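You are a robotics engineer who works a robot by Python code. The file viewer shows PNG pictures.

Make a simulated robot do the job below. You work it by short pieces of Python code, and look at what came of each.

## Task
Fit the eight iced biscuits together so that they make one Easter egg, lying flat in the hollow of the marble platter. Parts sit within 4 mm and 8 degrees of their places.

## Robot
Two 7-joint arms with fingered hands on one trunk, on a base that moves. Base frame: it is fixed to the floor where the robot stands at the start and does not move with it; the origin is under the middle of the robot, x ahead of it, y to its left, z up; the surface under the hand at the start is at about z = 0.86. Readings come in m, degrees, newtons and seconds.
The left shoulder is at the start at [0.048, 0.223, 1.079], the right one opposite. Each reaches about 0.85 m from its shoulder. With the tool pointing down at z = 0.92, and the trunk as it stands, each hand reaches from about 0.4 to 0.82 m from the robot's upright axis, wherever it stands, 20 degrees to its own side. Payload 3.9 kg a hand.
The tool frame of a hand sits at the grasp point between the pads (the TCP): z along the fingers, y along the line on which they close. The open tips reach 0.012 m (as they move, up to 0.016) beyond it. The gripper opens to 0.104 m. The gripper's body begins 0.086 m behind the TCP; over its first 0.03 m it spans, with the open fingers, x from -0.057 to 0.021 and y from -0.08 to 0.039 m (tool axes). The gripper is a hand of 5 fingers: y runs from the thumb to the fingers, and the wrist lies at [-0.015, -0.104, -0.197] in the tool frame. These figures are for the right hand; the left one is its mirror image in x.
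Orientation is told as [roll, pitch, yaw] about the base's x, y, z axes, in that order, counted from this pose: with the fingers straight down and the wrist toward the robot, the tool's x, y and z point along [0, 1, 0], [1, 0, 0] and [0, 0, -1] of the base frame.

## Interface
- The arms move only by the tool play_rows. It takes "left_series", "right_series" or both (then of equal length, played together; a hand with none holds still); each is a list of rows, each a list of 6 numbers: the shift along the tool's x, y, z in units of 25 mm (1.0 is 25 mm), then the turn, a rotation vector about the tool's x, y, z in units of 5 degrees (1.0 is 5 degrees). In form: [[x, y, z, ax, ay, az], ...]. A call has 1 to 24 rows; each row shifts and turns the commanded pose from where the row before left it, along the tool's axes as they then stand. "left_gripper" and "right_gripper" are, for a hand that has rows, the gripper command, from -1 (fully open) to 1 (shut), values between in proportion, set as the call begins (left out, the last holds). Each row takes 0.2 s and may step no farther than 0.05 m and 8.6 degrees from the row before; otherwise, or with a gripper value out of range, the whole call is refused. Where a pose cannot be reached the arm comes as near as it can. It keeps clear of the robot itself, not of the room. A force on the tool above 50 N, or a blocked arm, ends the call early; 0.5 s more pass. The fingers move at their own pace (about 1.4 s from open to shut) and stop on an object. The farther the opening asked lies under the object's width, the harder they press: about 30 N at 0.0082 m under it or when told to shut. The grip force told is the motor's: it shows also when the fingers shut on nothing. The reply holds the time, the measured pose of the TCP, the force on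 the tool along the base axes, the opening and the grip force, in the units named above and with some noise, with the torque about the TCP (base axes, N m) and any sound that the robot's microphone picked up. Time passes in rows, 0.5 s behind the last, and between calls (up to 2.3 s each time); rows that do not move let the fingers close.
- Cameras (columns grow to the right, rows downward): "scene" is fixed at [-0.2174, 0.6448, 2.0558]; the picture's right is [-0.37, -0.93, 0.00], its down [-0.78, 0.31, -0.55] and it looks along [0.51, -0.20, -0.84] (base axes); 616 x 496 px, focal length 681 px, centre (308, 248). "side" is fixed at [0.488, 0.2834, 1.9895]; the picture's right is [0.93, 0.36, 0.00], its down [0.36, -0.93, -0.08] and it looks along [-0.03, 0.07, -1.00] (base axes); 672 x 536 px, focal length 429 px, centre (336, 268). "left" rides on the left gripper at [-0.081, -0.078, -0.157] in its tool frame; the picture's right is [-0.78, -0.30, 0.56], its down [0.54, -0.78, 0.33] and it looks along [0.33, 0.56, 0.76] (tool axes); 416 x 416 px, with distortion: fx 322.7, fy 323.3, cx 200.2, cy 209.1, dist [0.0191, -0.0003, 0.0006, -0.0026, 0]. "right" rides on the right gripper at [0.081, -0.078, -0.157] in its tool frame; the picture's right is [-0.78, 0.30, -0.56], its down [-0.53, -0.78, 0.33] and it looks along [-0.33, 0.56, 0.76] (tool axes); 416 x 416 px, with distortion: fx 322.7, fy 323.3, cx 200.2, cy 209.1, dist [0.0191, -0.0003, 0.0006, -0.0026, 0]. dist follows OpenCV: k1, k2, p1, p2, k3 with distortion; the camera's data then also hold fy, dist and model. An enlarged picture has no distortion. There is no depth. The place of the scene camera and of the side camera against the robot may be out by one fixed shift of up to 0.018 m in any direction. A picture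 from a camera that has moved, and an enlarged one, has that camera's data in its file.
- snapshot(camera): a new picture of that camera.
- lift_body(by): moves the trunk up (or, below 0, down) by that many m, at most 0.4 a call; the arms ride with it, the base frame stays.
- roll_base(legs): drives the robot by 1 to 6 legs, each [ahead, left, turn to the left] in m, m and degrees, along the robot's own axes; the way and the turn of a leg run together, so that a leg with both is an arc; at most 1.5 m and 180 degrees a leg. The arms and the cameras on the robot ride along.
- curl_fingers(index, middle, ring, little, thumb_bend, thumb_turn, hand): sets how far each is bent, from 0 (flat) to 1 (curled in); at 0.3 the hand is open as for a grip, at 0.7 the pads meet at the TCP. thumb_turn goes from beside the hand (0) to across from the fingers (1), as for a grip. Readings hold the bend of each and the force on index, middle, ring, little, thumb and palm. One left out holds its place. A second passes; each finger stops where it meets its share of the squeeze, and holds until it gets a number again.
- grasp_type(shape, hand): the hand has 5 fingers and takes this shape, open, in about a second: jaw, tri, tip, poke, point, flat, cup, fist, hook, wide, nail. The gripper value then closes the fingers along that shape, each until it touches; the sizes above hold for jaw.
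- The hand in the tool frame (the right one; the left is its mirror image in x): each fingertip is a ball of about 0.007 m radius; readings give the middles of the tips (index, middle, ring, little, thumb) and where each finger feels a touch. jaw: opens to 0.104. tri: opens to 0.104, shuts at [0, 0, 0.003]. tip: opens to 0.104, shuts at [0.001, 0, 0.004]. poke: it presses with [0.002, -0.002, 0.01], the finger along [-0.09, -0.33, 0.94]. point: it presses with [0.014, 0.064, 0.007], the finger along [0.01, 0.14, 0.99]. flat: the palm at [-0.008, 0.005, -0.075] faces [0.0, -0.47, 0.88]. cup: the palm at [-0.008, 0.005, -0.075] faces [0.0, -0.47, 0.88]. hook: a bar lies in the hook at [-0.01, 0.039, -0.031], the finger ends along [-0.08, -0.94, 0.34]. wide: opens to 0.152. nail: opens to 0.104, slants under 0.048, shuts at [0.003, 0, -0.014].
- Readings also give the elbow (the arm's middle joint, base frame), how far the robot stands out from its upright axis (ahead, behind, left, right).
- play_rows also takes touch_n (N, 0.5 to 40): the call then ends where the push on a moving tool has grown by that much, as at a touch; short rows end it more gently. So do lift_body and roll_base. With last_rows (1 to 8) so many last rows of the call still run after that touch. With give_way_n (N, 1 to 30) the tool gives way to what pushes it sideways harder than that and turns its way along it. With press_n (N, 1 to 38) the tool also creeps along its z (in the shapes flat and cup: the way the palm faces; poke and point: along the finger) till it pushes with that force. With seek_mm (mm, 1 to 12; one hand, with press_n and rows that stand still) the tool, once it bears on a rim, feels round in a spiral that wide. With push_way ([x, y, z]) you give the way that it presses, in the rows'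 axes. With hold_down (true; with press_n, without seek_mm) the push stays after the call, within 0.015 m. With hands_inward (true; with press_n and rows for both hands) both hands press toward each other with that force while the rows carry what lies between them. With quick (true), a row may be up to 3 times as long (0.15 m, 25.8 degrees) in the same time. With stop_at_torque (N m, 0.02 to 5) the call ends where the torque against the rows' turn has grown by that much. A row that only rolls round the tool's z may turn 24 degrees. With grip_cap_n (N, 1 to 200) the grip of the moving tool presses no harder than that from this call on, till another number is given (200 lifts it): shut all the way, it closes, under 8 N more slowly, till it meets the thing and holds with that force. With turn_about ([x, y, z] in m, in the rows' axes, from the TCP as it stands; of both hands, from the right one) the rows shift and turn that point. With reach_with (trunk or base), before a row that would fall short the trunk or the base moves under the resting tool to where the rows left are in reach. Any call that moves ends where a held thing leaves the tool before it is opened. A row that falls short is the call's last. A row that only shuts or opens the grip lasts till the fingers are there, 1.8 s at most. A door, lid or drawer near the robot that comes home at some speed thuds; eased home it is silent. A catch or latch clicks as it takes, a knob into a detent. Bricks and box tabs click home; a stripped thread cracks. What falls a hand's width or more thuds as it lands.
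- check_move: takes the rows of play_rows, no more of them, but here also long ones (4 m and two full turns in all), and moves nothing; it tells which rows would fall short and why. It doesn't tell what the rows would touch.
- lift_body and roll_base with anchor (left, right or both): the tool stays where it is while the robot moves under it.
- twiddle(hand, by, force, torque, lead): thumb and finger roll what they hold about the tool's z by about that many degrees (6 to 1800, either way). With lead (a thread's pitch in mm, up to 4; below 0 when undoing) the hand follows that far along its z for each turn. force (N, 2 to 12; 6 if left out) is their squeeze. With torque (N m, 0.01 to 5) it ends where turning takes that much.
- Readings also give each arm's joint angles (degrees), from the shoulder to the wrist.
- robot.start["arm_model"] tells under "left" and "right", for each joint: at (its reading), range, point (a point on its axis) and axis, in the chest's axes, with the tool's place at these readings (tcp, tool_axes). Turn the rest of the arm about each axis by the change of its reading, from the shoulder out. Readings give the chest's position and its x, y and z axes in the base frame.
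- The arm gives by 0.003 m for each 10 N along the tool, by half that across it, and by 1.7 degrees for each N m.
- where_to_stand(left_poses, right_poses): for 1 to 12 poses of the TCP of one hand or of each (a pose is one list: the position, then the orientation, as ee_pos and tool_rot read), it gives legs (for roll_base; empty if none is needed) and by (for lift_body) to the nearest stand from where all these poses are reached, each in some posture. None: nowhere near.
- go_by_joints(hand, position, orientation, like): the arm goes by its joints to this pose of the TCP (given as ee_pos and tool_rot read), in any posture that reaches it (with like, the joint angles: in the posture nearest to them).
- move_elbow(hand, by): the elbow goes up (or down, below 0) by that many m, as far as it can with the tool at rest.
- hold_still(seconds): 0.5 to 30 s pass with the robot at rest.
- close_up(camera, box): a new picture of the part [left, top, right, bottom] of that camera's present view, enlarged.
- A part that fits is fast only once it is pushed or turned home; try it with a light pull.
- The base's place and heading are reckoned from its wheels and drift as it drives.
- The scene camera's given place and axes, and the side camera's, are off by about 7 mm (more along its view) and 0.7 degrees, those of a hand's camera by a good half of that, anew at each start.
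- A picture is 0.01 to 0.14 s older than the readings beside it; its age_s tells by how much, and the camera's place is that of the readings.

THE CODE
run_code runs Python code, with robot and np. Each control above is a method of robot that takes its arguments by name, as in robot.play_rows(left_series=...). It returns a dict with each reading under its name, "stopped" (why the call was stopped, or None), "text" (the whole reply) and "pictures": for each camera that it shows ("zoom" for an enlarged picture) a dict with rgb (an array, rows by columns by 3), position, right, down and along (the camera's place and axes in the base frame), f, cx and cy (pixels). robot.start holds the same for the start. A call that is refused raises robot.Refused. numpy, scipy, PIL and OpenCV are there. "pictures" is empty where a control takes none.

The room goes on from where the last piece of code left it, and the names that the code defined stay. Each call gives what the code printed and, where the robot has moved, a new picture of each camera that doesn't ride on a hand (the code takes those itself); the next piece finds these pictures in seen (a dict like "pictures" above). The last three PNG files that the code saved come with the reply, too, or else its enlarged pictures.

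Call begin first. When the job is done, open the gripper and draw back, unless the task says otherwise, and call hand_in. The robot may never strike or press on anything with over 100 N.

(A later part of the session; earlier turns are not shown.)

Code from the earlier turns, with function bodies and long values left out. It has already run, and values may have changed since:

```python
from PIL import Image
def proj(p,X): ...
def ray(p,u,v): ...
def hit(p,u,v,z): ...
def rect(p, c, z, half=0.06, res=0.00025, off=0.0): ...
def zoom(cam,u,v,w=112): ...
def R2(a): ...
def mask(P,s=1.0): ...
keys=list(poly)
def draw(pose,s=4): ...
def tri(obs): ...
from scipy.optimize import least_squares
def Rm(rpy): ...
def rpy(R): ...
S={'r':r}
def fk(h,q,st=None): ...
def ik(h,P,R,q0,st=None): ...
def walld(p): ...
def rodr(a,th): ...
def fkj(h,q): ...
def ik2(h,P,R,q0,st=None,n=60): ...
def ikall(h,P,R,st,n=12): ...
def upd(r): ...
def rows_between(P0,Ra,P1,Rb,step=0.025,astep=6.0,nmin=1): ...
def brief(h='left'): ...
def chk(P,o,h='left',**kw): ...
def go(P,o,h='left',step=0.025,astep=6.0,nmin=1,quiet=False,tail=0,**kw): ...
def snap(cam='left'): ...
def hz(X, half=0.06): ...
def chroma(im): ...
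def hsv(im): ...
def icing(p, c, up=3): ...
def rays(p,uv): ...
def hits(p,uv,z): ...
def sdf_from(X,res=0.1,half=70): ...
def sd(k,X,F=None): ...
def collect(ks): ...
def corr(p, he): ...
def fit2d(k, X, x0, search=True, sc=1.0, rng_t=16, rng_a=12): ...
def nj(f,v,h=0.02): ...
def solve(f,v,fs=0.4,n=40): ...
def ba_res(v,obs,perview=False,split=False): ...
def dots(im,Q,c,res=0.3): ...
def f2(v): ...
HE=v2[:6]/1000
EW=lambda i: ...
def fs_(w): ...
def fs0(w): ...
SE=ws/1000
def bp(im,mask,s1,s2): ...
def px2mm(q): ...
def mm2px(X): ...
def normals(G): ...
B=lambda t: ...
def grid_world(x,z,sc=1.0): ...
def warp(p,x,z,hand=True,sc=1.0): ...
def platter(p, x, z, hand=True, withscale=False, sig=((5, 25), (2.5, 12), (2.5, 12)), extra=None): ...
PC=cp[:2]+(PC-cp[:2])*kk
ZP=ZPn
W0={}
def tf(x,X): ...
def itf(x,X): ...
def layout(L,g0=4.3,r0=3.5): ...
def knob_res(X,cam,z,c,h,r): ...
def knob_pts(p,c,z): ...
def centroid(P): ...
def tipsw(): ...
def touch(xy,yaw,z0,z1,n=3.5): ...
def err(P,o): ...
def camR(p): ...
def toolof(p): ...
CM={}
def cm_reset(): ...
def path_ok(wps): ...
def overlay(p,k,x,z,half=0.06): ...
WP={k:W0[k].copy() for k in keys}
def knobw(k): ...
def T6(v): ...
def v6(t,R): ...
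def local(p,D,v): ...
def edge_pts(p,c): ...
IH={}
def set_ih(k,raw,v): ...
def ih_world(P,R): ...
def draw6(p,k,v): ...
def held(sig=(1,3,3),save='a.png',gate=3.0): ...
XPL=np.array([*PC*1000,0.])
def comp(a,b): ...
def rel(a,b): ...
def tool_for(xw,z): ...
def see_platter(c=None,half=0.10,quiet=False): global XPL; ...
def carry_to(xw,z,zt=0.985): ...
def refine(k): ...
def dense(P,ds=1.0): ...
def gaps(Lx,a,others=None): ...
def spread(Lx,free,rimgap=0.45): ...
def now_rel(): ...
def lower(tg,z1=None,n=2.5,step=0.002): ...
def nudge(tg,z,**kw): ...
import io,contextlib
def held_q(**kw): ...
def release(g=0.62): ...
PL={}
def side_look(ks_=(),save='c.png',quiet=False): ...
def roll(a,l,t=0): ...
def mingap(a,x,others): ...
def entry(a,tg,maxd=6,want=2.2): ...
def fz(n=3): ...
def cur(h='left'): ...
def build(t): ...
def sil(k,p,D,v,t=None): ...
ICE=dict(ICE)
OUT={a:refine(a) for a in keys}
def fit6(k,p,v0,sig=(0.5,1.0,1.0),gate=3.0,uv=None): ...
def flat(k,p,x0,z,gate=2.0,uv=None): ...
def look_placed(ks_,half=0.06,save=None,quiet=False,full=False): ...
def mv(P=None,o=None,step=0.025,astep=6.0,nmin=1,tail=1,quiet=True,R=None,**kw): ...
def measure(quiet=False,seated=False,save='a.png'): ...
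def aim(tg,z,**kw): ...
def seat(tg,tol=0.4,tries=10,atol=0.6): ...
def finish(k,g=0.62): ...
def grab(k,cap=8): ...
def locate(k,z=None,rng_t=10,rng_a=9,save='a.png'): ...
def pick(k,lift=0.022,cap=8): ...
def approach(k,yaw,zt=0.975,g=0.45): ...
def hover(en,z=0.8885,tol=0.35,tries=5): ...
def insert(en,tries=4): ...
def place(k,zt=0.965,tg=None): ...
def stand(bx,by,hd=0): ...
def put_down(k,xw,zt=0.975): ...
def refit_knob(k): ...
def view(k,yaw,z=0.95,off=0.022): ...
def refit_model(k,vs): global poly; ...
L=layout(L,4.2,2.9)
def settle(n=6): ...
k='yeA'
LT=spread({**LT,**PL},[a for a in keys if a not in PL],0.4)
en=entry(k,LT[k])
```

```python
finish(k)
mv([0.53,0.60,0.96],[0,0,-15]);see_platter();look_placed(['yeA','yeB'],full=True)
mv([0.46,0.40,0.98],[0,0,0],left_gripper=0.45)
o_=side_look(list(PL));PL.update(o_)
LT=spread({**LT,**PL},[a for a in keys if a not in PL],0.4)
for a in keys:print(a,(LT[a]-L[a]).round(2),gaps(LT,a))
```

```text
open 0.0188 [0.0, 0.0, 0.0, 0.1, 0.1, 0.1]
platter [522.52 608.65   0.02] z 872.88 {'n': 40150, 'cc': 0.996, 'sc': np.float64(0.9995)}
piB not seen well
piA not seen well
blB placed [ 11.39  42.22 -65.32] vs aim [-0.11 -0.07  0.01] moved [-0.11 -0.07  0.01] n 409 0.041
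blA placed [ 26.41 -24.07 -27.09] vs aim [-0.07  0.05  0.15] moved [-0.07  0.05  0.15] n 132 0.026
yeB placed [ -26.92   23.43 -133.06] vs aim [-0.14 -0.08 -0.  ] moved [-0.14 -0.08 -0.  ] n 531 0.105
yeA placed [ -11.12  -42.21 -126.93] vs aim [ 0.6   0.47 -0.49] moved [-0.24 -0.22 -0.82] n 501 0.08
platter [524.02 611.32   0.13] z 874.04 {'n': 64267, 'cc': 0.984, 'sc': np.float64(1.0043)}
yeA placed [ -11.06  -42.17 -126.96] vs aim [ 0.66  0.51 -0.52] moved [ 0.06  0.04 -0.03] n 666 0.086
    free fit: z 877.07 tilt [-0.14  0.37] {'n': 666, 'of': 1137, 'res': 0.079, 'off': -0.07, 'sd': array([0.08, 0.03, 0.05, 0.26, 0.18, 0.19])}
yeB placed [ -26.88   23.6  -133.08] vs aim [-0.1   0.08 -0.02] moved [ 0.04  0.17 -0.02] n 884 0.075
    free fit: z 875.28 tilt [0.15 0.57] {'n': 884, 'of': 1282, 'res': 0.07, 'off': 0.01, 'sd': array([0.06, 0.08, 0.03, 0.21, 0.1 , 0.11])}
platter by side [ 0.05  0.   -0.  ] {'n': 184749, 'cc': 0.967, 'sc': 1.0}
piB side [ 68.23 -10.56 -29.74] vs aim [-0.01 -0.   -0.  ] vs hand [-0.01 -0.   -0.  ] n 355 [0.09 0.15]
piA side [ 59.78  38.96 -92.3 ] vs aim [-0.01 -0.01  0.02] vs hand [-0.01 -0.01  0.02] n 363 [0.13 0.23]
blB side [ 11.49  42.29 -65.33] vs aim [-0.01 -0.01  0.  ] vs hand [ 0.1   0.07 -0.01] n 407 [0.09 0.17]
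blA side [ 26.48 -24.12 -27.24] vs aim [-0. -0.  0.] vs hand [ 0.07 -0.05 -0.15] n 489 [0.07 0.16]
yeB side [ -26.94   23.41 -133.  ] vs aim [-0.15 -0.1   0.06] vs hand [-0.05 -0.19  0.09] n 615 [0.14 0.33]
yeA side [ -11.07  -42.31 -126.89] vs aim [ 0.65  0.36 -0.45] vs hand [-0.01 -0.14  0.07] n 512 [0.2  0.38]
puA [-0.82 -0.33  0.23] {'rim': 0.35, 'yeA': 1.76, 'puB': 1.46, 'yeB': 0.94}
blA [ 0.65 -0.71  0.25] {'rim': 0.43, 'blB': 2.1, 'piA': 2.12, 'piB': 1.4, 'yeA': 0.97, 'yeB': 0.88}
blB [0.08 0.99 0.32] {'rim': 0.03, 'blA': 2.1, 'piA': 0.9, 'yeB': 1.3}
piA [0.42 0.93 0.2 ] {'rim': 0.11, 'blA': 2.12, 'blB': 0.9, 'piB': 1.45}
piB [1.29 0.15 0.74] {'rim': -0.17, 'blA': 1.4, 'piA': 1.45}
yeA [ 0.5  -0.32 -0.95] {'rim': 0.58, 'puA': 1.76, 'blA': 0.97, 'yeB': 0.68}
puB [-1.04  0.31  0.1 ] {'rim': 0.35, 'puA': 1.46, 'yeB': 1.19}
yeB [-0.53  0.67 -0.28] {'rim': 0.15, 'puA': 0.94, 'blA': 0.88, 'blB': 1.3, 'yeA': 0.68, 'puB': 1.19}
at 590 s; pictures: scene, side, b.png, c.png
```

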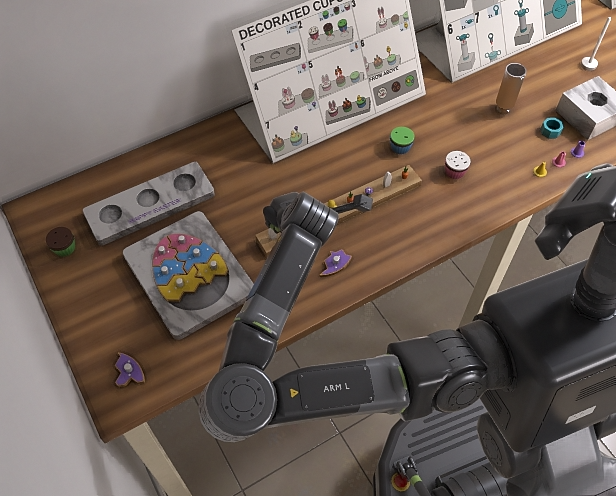

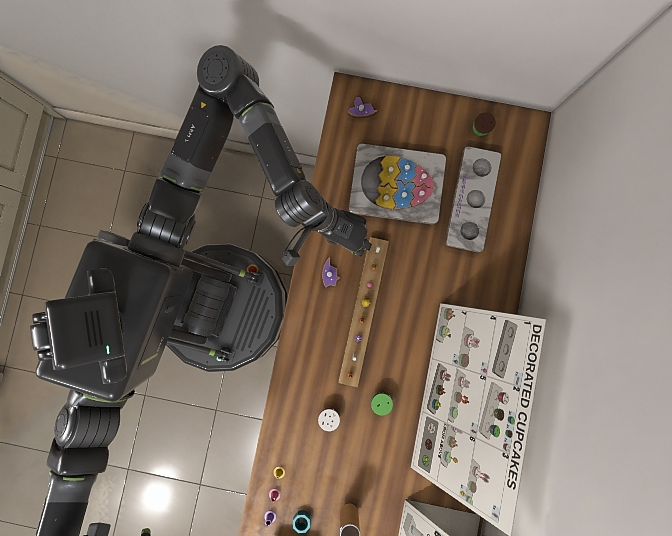

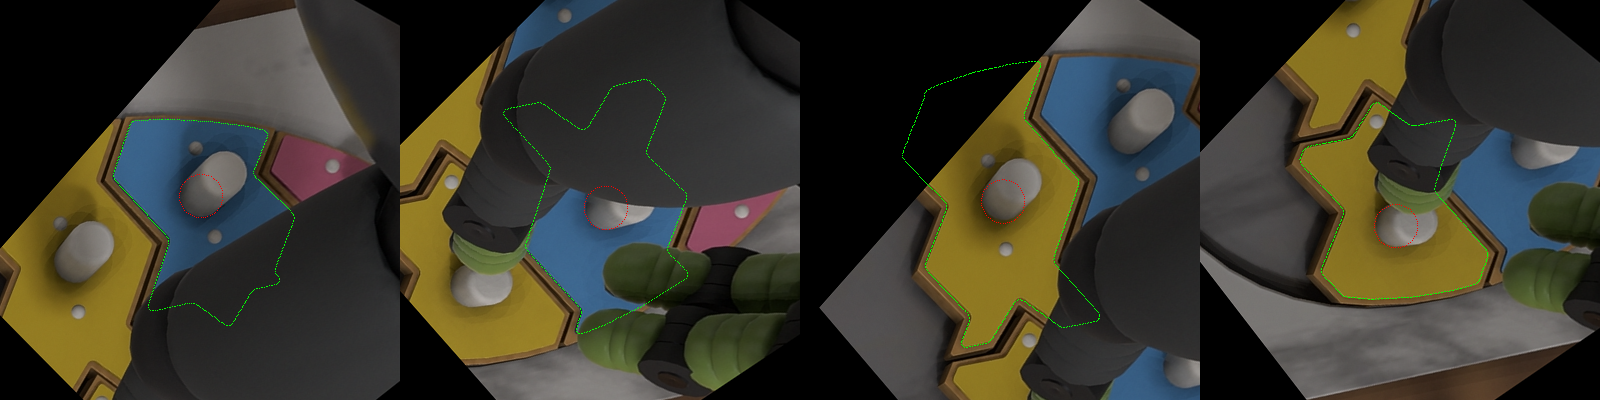

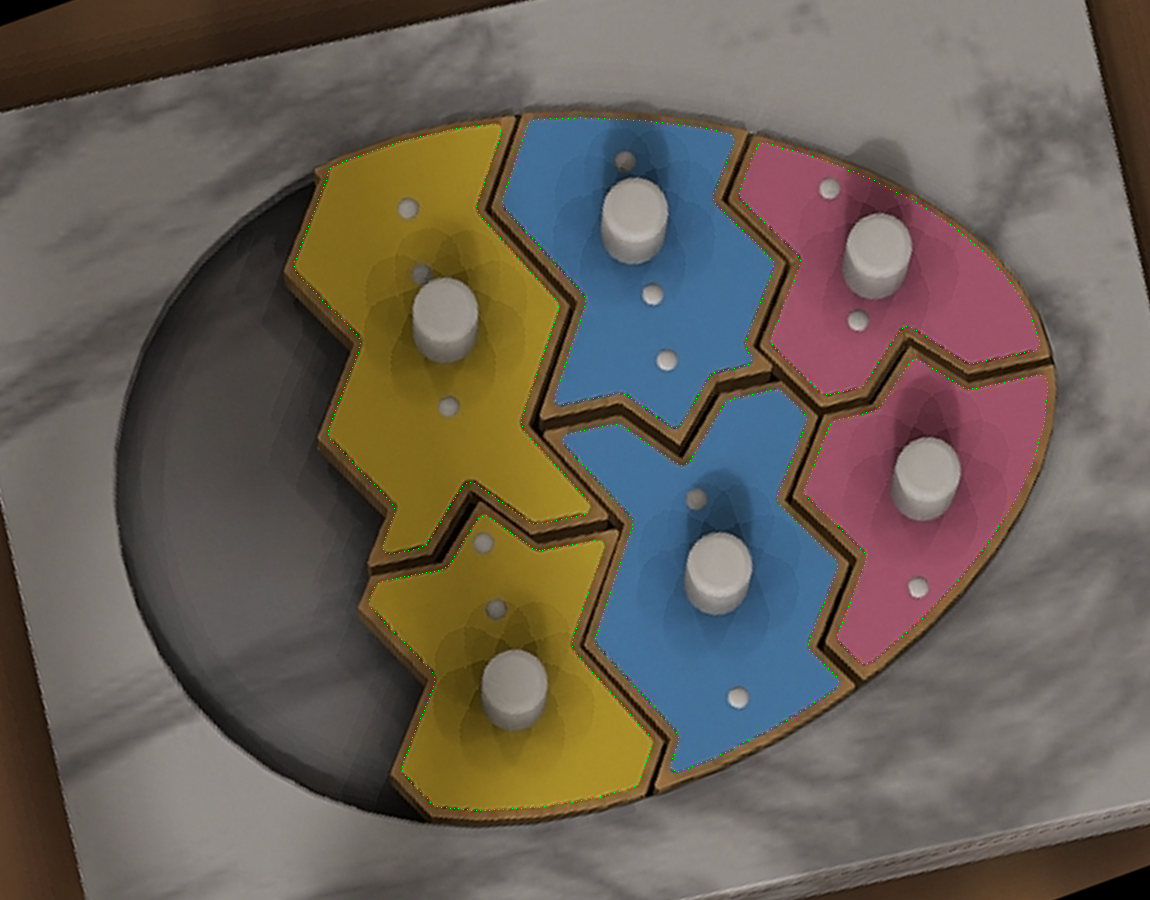

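```python
k='puB'
if approach(k,15,zt=0.97):
    if pick(k) is not None:
        settle()
        en=entry(k,LT[k])
        if carry_to(comp(XPL,en),0.905,zt=0.96):
            held(sig=(2,4,4),gate=4);measure();hover(en)
```

```text
pos [0.4427, 0.3254, 0.9323] rot [-0.1, 0.1, 14.8] F [0.3, -0.1, -0.1] w 0.0269 gf 0.1 q [-22.9, 123.6, 36.1, 139.5, 69.8, -67.0, 94.5] elb [0.197, 0.5617, 1.2291] stop None
puB at [438.27 326.04 -54.97] moved [-0.72  0.29 -0.01] z 860.9 398 0.028
at knob, err [ 1.8  0.1 -1.6] None
grip 0.0037 6.8 [5.0, 4.0, 0.0, 0.0, 6.3, 0.0] [0.04, 0.01, 0.27]
shift in grip [1.99 1.02 0.18]
held [440.06 325.16 -55.6  884.14   2.1    2.59] change [-0.17 -0.21 -1.44  0.27  1.43  1.19] {'n': 246, 'of': 246, 'res': 0.025, 'off': -0.01, 'sd': array([0.42, 0.48, 0.18, 1.26, 0.45, 0.71])}
[4.0, 3.8, 0.1, 0.1, 7.0, 0.1] None
settle 1.8 7.1 [6.6, 5.1, 0.1, 0.0, 7.2, 0.1]
settle 0.58 8.5 [6.8, 5.8, 0.0, 0.0, 8.0, 0.0]
settle 0.3 7.7 [6.8, 5.8, 0.0, 0.0, 8.1, 0.1]
entry [ 0.48 -0.05 -0.17] gap 0.75 on the way [np.float32(0.62), np.float32(0.49), np.float32(0.35)]
pos [0.4541, 0.6244, 0.9255] rot [-1.7, -2.0, -28.0] F [0.4, 0.6, -0.8] w 0.0044 gf 5.9 q [-2.0, 78.2, 32.7, 85.7, 101.1, -81.0, -36.4] elb [0.0907, 0.6186, 1.0147] stop None
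held [451.44 626.84 -94.08 904.12  -1.32   0.88] change [-0.8  -0.31  2.49  1.   -1.27  0.85] {'n': 247, 'of': 247, 'res': 0.021, 'off': -0.01, 'sd': array([0.64, 0.06, 0.18, 1.18, 0.49, 0.54])}
  held vs aim [-0.07  1.89  2.19] z 904.8 tilt [-1.3  0.9] {'rim': -2.54, 'yeB': -0.87} F [0.4, 0.6, -0.8]
hover err [-0.21  0.58 -1.92] z 890.8 tilt [-0.6  0.1] {'rim': -0.37, 'yeB': -0.13}
hover err [-0.1  -0.1  -0.21] z 888.4 tilt [-0.5 -0.1] {'rim': 0.54, 'yeB': 0.8}
at 617 s; pictures: scene, side, a.png
```

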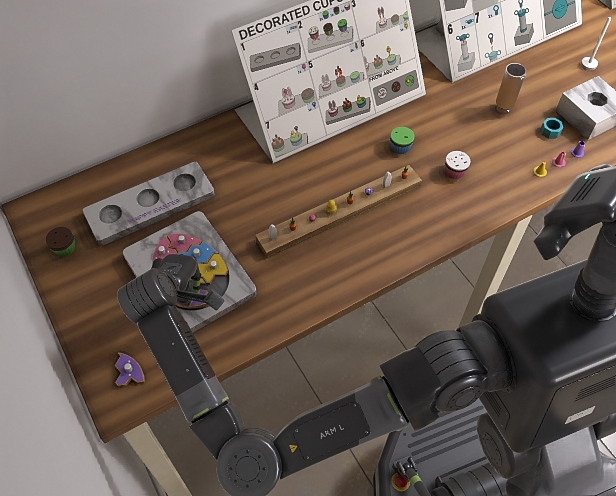

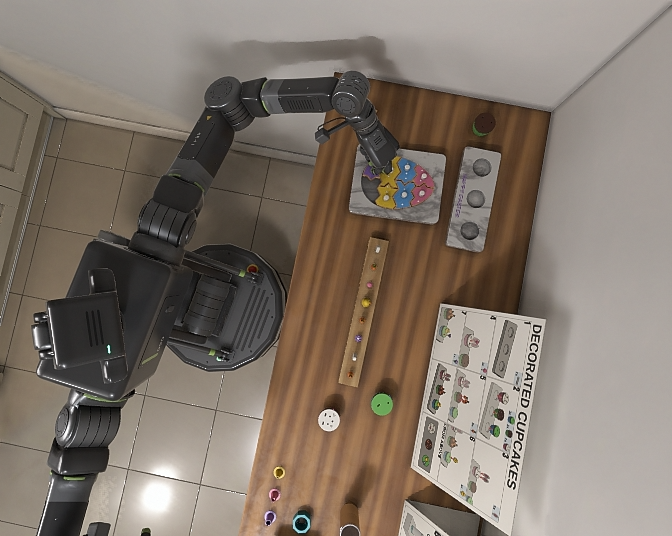

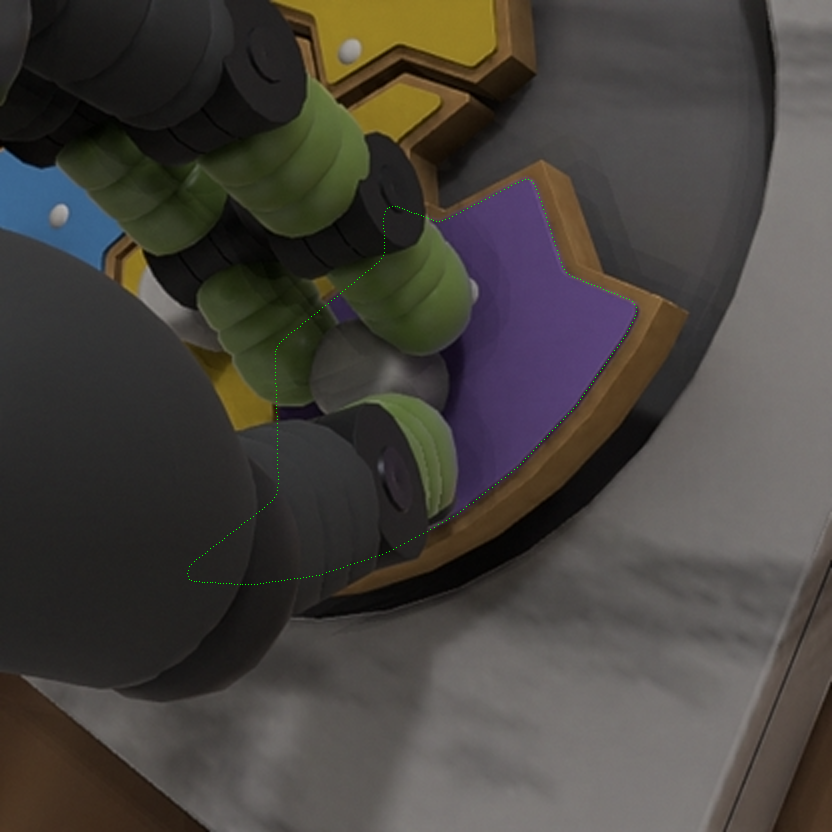

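```python
from scipy.optimize import differential_evolution
oth=[b for b in PL if b!=k]
for md in (3,6,10):
    s=differential_evolution(lambda d:-mingap(k,LT[k]+d,oth),[(-md,md),(-md,md),(-2*md,2*md)],seed=0,tol=1e-3,maxiter=40,popsize=12,polish=False)
    print(md,s.x.round(2),round(-s.fun,2),[round(float(mingap(k,LT[k]+s.x*t,oth)),2) for t in (.75,.5,.25)])
print('in hand',IH['t'].round(2))
def two_view(k,seatedz=None):
    see_platter(quiet=True);dz=(S['zp']-ZP)*1000;v0=ih_world(*cur())
    raw=hz(np.array([v0[0],v0[1],v0[3]])/1000,0.052);p1=corr(raw,HE)
    p2=corr(zoom('side',398,183,112),SE);XS=np.array([*PC*1000,0.])
    def inw(w,X,dz): 
        x=comp(X,w[:3]);t=R2(np.radians(X[2]))@w[4:6];return np.r_[x,w[3]+dz,t]
    w=np.r_[rel(XPL,v0[:3]),v0[3]-dz,v0[4:]];w0=w.copy()
    D1=rays(p1,edge_pts(p1,k[:2]));D2=rays(p2,edge_pts(p2,k[:2]))
    for gt,fs in ((2.0,0.5),(0.8,0.2),(0.4,0.1)):
        a=abs(sil(k,p1,D1,inw(w,XPL,dz)))<gt;b=abs(sil(k,p2,D2,inw(w,XS,0)))<gt
        f=lambda w:np.r_[sil(k,p1,D1[a],inw(w,XPL,dz)),sil(k,p2,D2[b],inw(w,XS,0)),0.1*(w[3:]-w0[3:])]
        w=least_squares(f,w,jac=lambda u:nj(f,u),loss='soft_l1',f_scale=fs).x
    J=nj(f,w);print('two views: n',a.sum(),b.sum(),'res',np.median(abs(f(w))).round(3),'change',(w-w0).round(2),'sd',(0.25*np.sqrt(np.diag(np.linalg.inv(J.T@J)))).round(2))
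    t,R=T6(inw(w,XS,0));im=p2['rgb'].copy()
    for u,v in proj(p2,(np.c_[ICE[k],np.zeros(len(ICE[k]))]@R.T+t)/1000)[::2]:im[int(v),int(u)]=(0,255,0)
    Image.fromarray(im).resize((1344,1072)).save('b.png')
    set_ih(k,raw,inw(w,XPL,dz));CM['P'],CM['R']=toolof(raw)
    print('  vs aim',(w[:3]-LT[k]).round(2),'z %.1f'%w[3],w[4:].round(1),gaps({**PL,k:w[:3]},k),'in hand',IH['t'].round(2));return w
w=two_view(k)
```

```text
3 [-0.4  -2.08  2.22] 0.72 [0.61, 0.55, 0.46]
6 [-1.38 -4.78  5.27] 0.7 [0.62, 0.58, 0.47]
10 [-2.68 -9.99 11.14] 0.79 [0.6, 0.61, 0.61]
in hand [ 1.67 -3.61 20.57]
two views: n 240 165 res 0.032 change [ 1.59  0.06 -0.14 -2.86 -1.02 -1.  ] sd [0.03 0.02 0.08 0.09 0.22 0.18]
  vs aim [ 1.96 -0.1  -0.51] z 885.5 [-1.6 -1.1] {'rim': 1.78, 'yeB': -0.79} in hand [ 2.45 -2.36 23.48]
at 617 s; pictures: b.png
```

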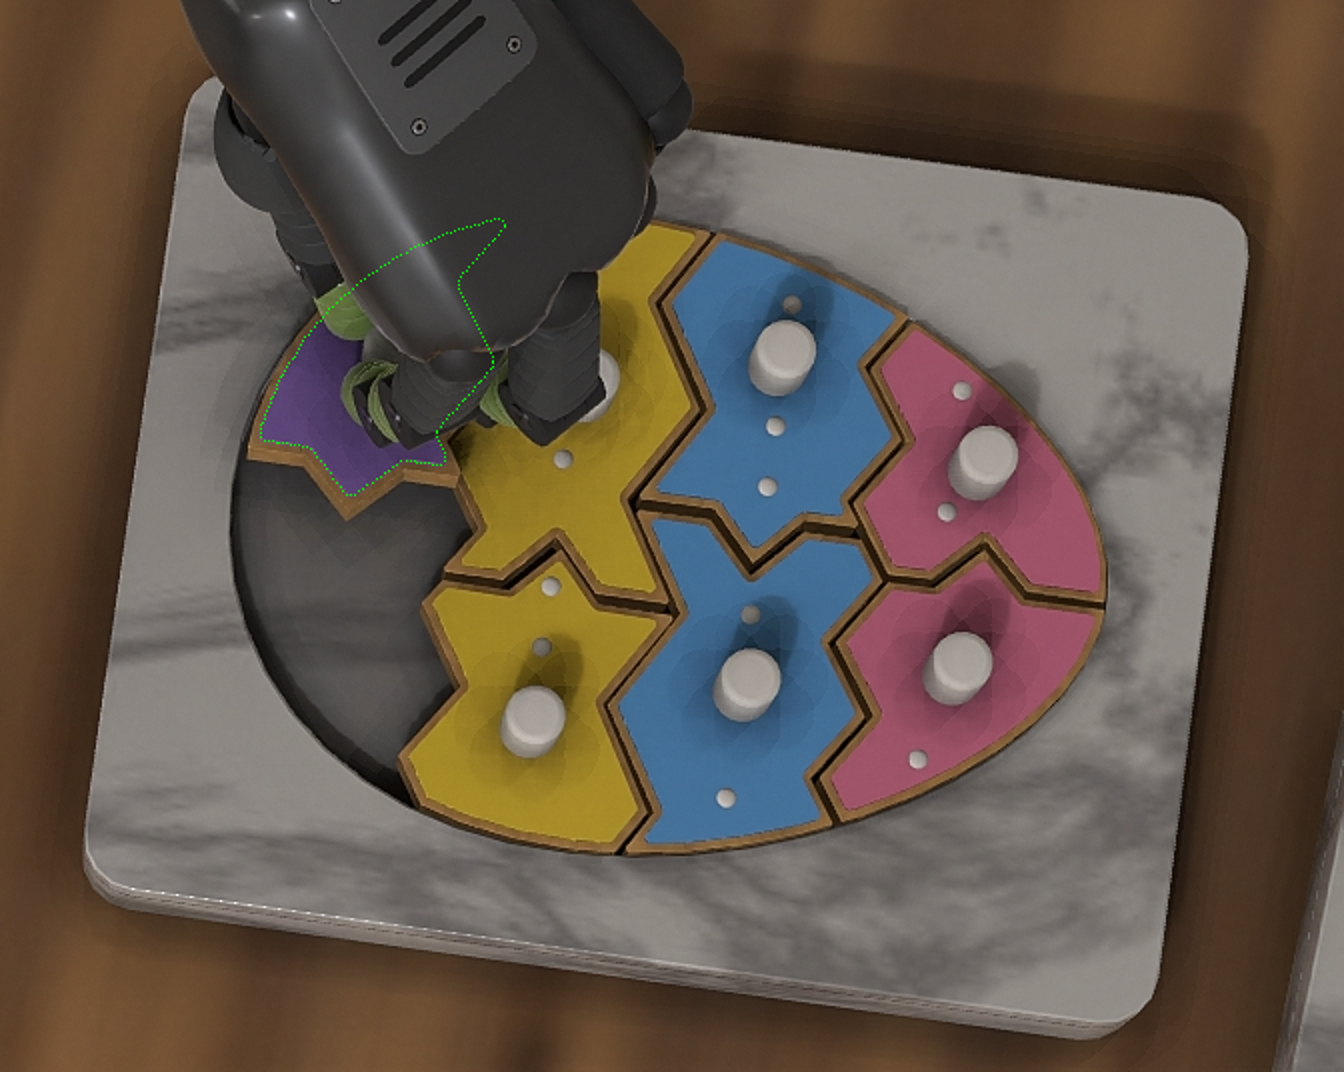

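```python
measure1=measure
def measure(quiet=False,seated=False,save='a.png'):
    k=IH['k']
    b=io.StringIO()
    with contextlib.redirect_stdout(b): w=two_view(k)
    S['tv']=b.getvalue()
    if not quiet:print(S['tv'])
    v=ih_world(CM['P'],CM['R']);S['free']=v.copy()
    return w[:3],w[3],v
en=LT[k]+[0.35,-0.3,0.1];print(mingap(k,en,oth))
ok=hover(en,z=0.8872,tol=0.25,tries=7);print(S['tv'])
if ok:print(insert(en,tries=3));print(S['tv'])
```

```text
0.7285585
hover err [ 0.38 -0.96  0.02] z 887.2 tilt [0.1 0.5] {'rim': 0.95, 'yeB': 0.05}
hover err [-0.02  0.7  -0.05] z 887.3 tilt [-0.2  0.3] {'rim': 0.2, 'yeB': 0.93}
hover err [-0.72 -0.44  0.  ] z 887.2 tilt [ 0.4 -0.1] {'rim': -0.07, 'yeB': 1.28}
hover err [ 1.07 -0.37 -0.02] z 886.7 tilt [-0.2 -0.2] {'rim': 1.66, 'yeB': -0.42}
hover err [-0.31  0.13  0.01] z 886.4 tilt [ 0.4 -0.3] {'rim': 0.43, 'yeB': 1.1}
hover err [ 0.29 -0.16  1.85] z 887.8 tilt [0.3 0.5] {'rim': 0.03, 'yeB': 0.25}
hover err [0.02 0.24 0.32] z 887.0 tilt [ 0.4 -0.5] {'rim': 0.41, 'yeB': 0.79}
two views: n 243 164 res 0.035 change [ 0.23  0.13  0.26 -0.29  0.33 -0.49] sd [0.03 0.02 0.08 0.09 0.22 0.18]
  vs aim [ 0.37 -0.06  0.42] z 887.0 [ 0.4 -0.5] {'rim': 0.41, 'yeB': 0.79} in hand [ 2.18 -2.41 23.39]

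lowered free err [-0.28  0.3  -0.39] z 876.6 tilt [-1.3 -0.4] {'rim': 0.31, 'yeB': 1.16}
True
two views: n 249 162 res 0.034 change [ 0.23 -0.2  -0.57  0.17 -1.31 -0.62] sd [0.03 0.02 0.08 0.08 0.21 0.16]
  vs aim [ 0.07 -0.   -0.29] z 876.6 [-1.3 -0.4] {'rim': 0.31, 'yeB': 1.16} in hand [ 2.12 -2.11 23.23]
at 624 s; pictures: scene, side, b.png
```

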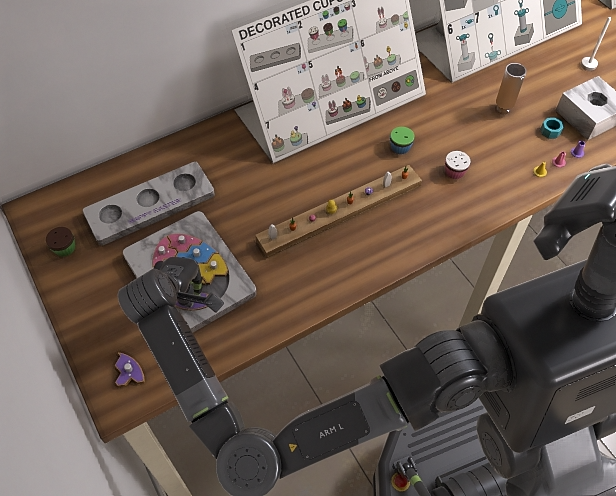

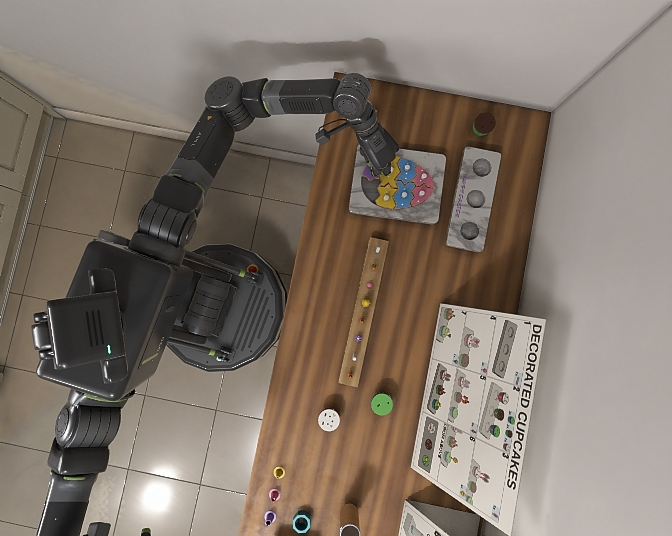

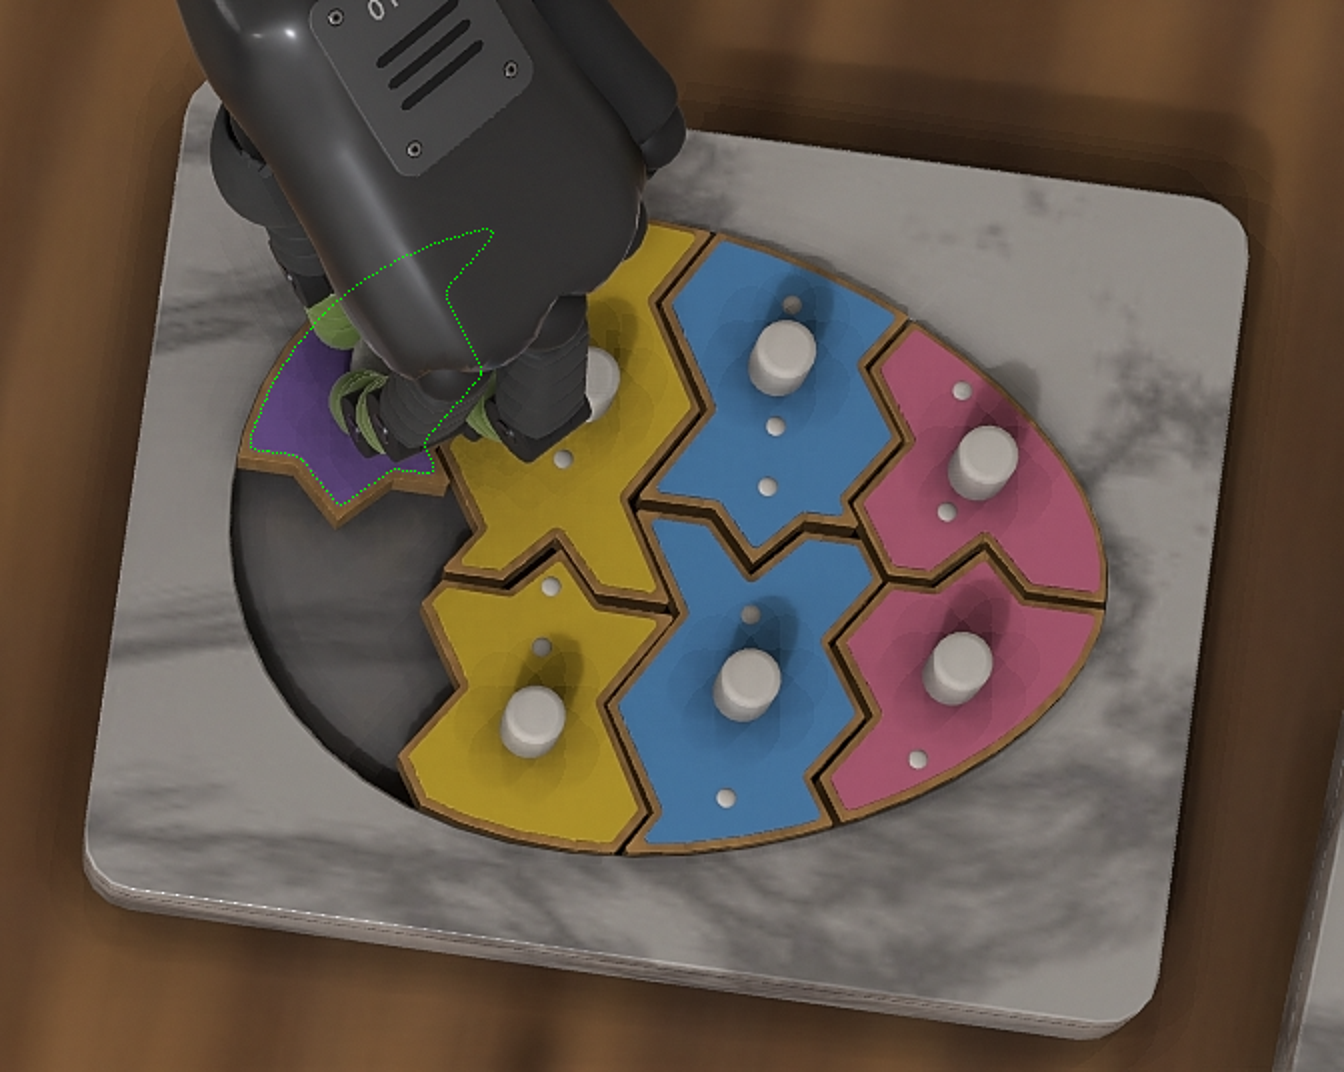

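```python
s=differential_evolution(lambda d:-(-(d[1])*-0.0+min(mingap(k,LT[k]+d,oth),0.25)*5+d[1]*0.5-0.1*abs(d[2])),[(-2,2),(-2,2),(-2,2)],seed=0,maxiter=30,popsize=12,polish=False);print(s.x.round(2),mingap(k,LT[k]+s.x,oth))
seat(LT[k]+s.x,tol=0.4,tries=6,atol=0.7);finish(k)
mv([0.46,0.45,0.99],[0,0,10],left_gripper=0.45)
o_=side_look(list(PL));PL.update(o_)
oth=list(PL);s=differential_evolution(lambda d:-mingap('puA',LT['puA']+d,oth),[(-2,2),(-2,2),(-3,3)],seed=0,maxiter=40,popsize=12,polish=False);print(s.x.round(2),gaps({**PL,'puA':LT['puA']+s.x},'puA'))
```

```text
[ 0.85  1.33 -1.05] 0.2505918
0 err [-0.74 -1.43  0.69] z 876.8 tilt [-1.1 -0.5] F [0.6 0.  0.1]
1 err [-0.23 -0.52 -0.13] z 876.0 tilt [-0.1  0.5] F [ 0.4 -0.5  0.9]
2 err [-0.07 -0.19 -0.16] z 875.9 tilt [-0.2  0.4] F [ 0.  -0.7  1.9]
open 0.0181 [0.1, 0.1, 0.0, 0.0, 0.0, 0.0]
platter [523.51 609.4    0.11] z 872.65 {'n': 107233, 'cc': 0.989, 'sc': np.float64(0.9984)}
piB not seen well
piA not seen well
blB not seen well
blA placed [ 26.48 -24.17 -27.31] vs aim [ 0.   -0.05 -0.07] moved [ 0.   -0.05 -0.07] n 270 0.041
yeB placed [ -26.41   23.72 -133.7 ] vs aim [ 0.52  0.31 -0.7 ] moved [ 0.52  0.31 -0.7 ] n 306 0.08
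yeA placed [ -11.03  -42.22 -127.01] vs aim [ 0.03  0.09 -0.12] moved [ 0.03  0.09 -0.12] n 571 0.072
puB placed [-70.42  17.36 -97.34] vs aim [ 1.38  1.61 -1.09] moved [0.6  0.47 0.12] n 407 0.042
platter by side [0.05 0.   0.  ] {'n': 169827, 'cc': 0.761, 'sc': 1.0}
piB side [ 68.23 -10.56 -29.74] vs aim [-0.   -0.01 -0.  ] vs hand [-0.   -0.01 -0.  ] n 355 [0.08 0.16]
piA side [ 59.79  38.95 -92.32] vs aim [ 0.01 -0.01 -0.02] vs hand [ 0.01 -0.01 -0.02] n 361 [0.13 0.23]
blB side [ 11.51  42.28 -65.37] vs aim [ 0.02 -0.01 -0.04] vs hand [ 0.02 -0.01 -0.04] n 407 [0.1  0.18]
blA side [ 26.48 -24.12 -27.24] vs aim [-0.   -0.   -0.01] vs hand [-0.01  0.04  0.06] n 489 [0.08 0.17]
yeB side [ -26.35   23.65 -133.76] vs aim [ 0.59  0.24 -0.76] vs hand [ 0.06 -0.07 -0.06] n 566 [0.14 0.32]
yeA side [ -10.95  -42.34 -126.77] vs aim [ 0.12 -0.03  0.12] vs hand [ 0.08 -0.13  0.24] n 467 [0.21 0.43]
puB side [-70.59  17.27 -97.38] vs aim [ 1.21  1.53 -1.13] vs hand [-0.17 -0.09 -0.04] n 369 [0.14 0.19]
[-0.24  1.52 -1.52] {'rim': 0.93, 'yeB': 0.92, 'yeA': 1.77, 'puB': 0.92}
at 635 s; pictures: scene, side, b.png, c.png
```

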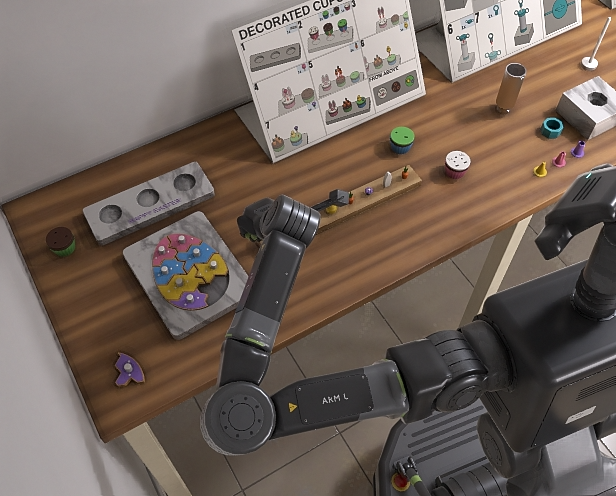

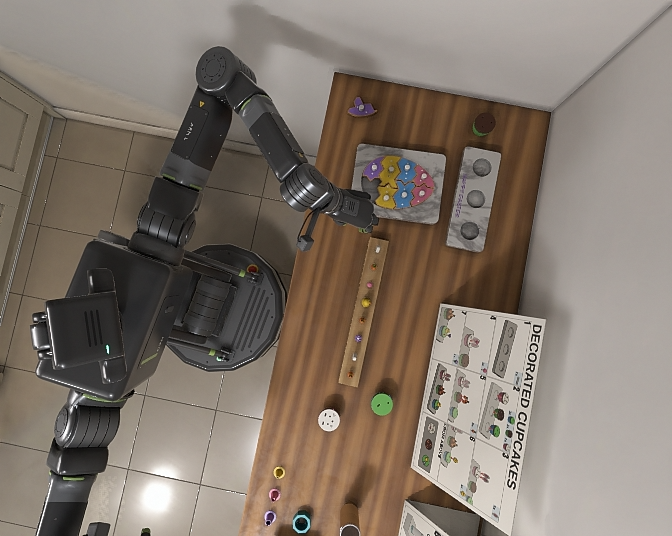

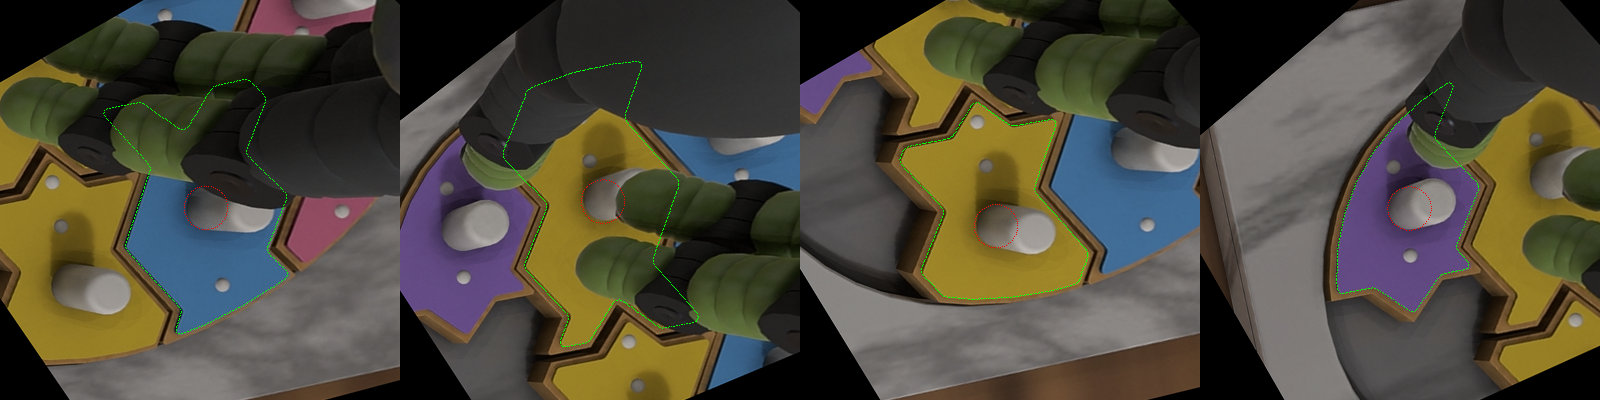

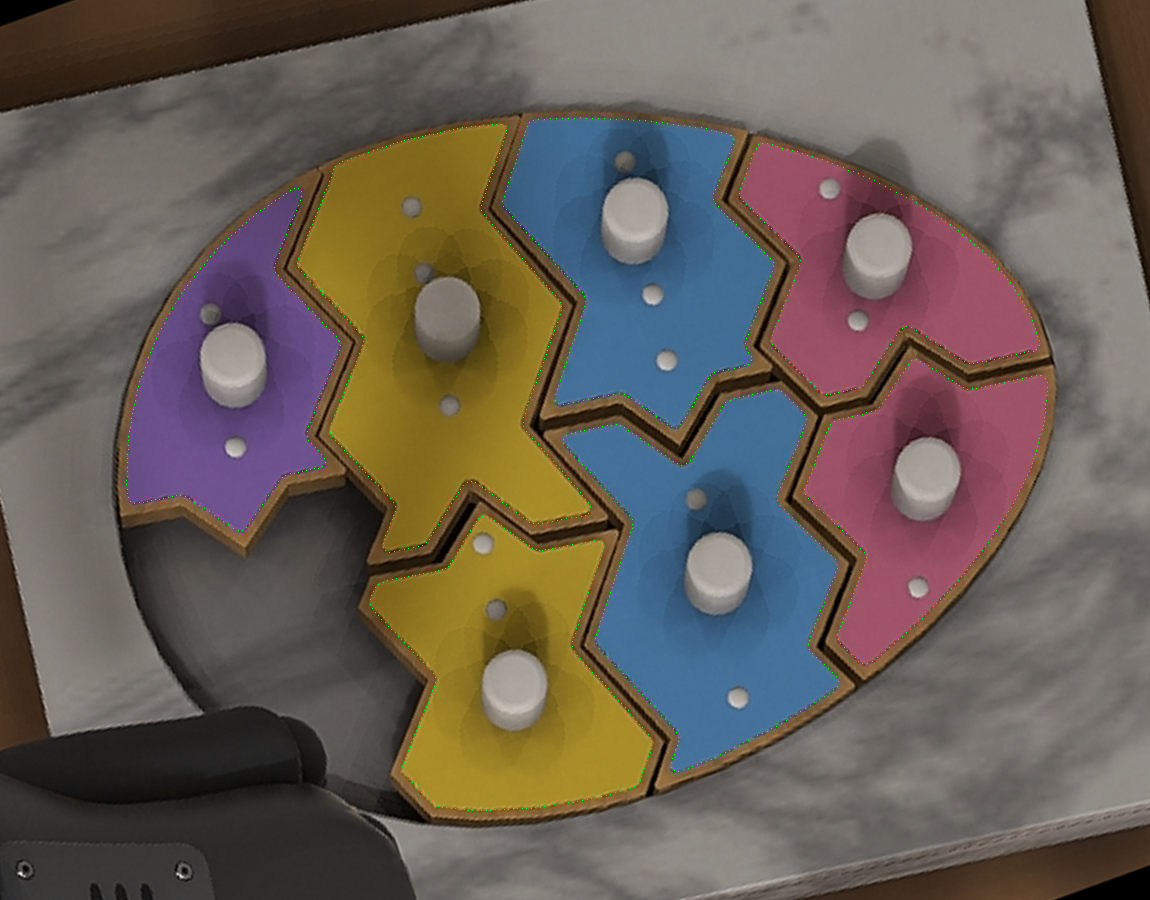

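```python
k='puA';WP[k]=W0[k]+[-1,-2,0];c=knobw(k)
if path_ok([([0.42,0.66,0.98],[0,0,42]),([*c,0.96],[0,0,42]),([*c,0.883],[0,0,42])]):
    mv([0.42,0.66,0.98],[0,0,42],quiet=False);mv([c[0]+0.005,c[1]-0.025,0.96],step=0.012,touch_n=6,quiet=False);locate(k)
    Image.fromarray(zoom('side',350,90,200)['rgb']).save('b.png');Image.fromarray(zoom('scene',110,350,260)['rgb']).save('c.png')
```

```text
pos [0.4213, 0.6595, 0.9767] rot [-0.2, 0.2, 42.1] F [-0.3, 0.9, 0.1] w 0.0256 gf 0.1 q [-3.3, 75.1, 44.6, 107.4, 56.5, -98.4, 39.2] elb [0.089, 0.617, 1.0046] stop None
pos [0.3715, 0.7461, 0.9606] rot [-0.2, 0.2, 42.1] F [-0.4, -0.2, 0.2] w 0.0256 gf 0.1 q [-4.5, 67.0, 56.3, 96.9, 51.0, -97.6, 18.6] elb [0.0709, 0.6028, 0.9626] stop None
puA at [364.18 774.17  -0.06] moved [-1.54 -1.08 -0.06] z 860.0 452 0.04
at 642 s; pictures: scene, side, a.png, b.png, c.png
```

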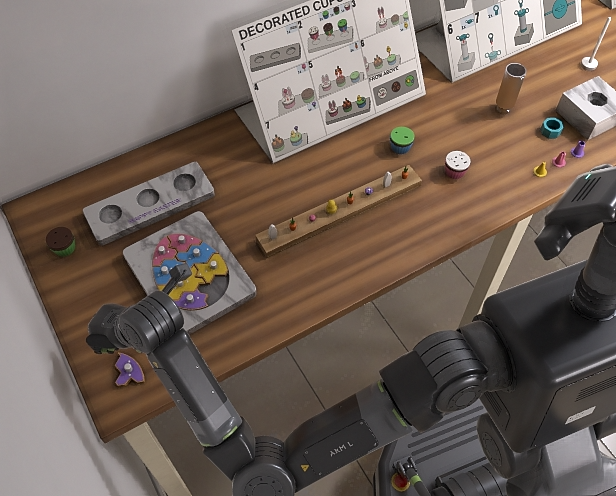

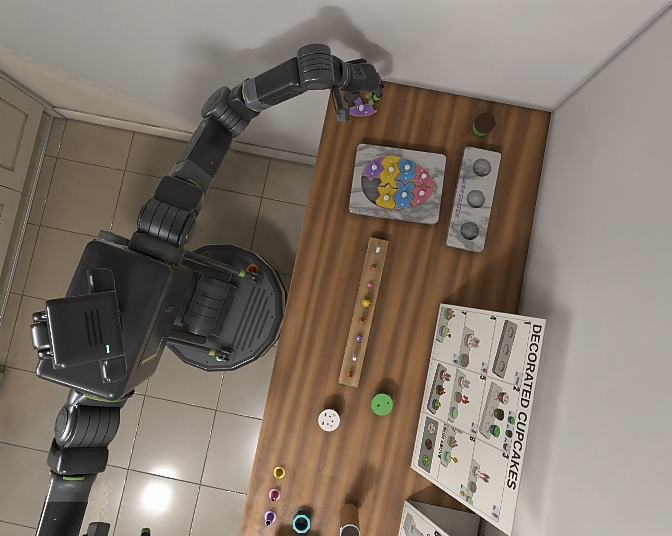

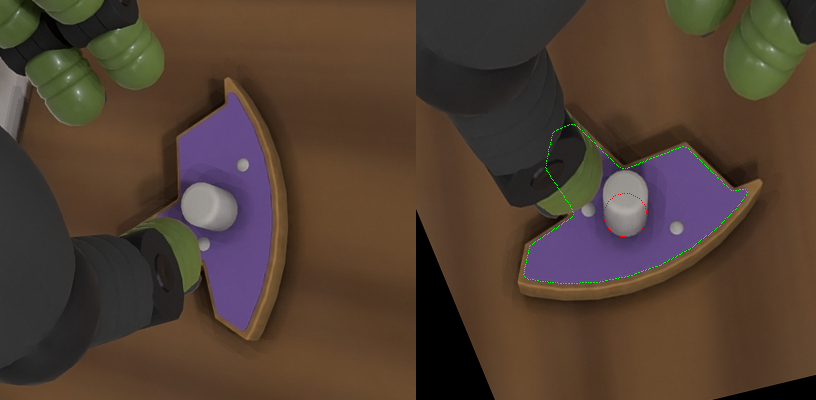

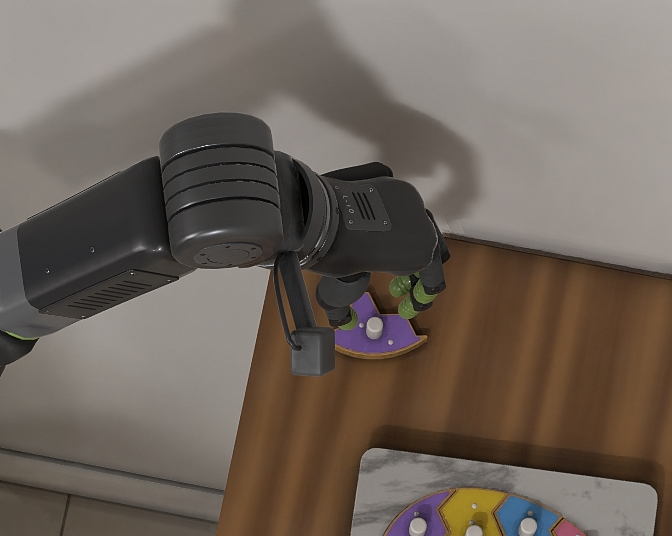

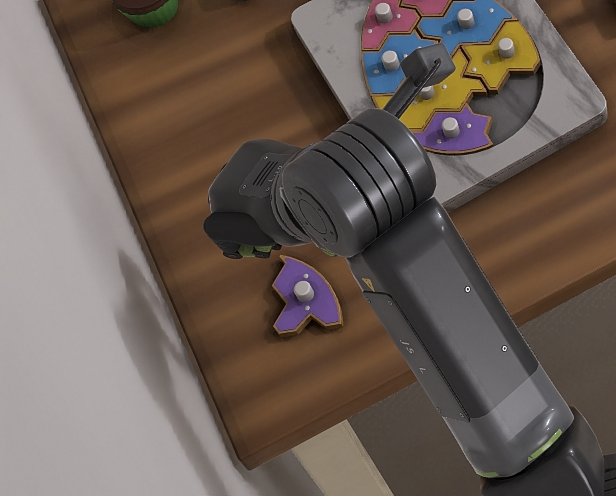

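```python
r=upd(robot.move_elbow(hand='left',by=0.08));brief();cm_reset()
c=knobw(k);r=mv([*c,0.93],[0,0,42],step=0.008,touch_n=4,quiet=False)
if not r['stopped']:
    locate(k);refit_knob(k)
    p=corr(hz([*WP[k][:2]/1000,S['zl']],0.055),HE);v=np.r_[WP[k],S['zl']*1000]
    im=rect(p,v[:2]/1000,v[3]/1000-0.0005,0.05,0.000125,off=0.5).copy();dots(im,tf(v[:3],dense(OUT[k],0.4))-v[:2],(0,255,0),0.125);Image.fromarray(im).save('b.png')
    if pick(k) is not None:settle();print(IH['t'])
```

```text
pos [0.3714, 0.7474, 0.9612] rot [-0.1, 0.2, 42.1] F [0.6, -0.7, -0.2] w 0.0256 gf 0.0 q [-56.4, 73.0, 88.0, 97.0, 66.9, -81.0, 28.5] elb [0.0141, 0.6111, 1.0411] stop None
pos [0.3664, 0.7681, 0.9317] rot [0.0, 0.1, 41.8] F [0.3, -0.4, 0.4] w 0.0256 gf 0.0 q [-50.0, 71.3, 80.7, 93.7, 65.6, -77.9, 24.0] elb [0.0131, 0.6126, 1.0235] stop None
puA at [363.26 773.72   0.01] moved [-0.91 -0.45  0.07] z 859.5 489 0.036
knob [ 2.81 -4.52] -> [ 2.96 -4.41] 6.5 0.07
at knob, err [ 0.5 -0.7  0. ] None
grip 0.0055 7.3 [3.6, 3.9, 0.0, 0.0, 6.7, 0.1] [-0.13, -0.17, 0.14]
shift in grip [2.23 1.96 0.5 ]
held [365.16 775.51   4.11 882.96  -0.85   2.34] change [-0.82 -0.45  3.04  0.96 -0.88  1.9 ] {'n': 381, 'of': 381, 'res': 0.035, 'off': 0.01, 'sd': array([0.04, 0.4 , 0.32, 0.61, 0.58, 0.38])}
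[4.4, 3.9, 0.0, 0.1, 7.3, 0.1] None
settle 0.18 8.6 [4.4, 4.0, 0.1, 0.1, 7.3, 0.0]
settle 1.83 7.6 [3.8, 3.6, 0.0, 0.1, 6.8, 0.1]
settle 0.06 8.0 [3.9, 3.7, 0.0, 0.0, 6.8, 0.1]
[ 6.299194    2.78700094 21.60275132]
at 659 s; pictures: scene, side, b.png, a.png
```

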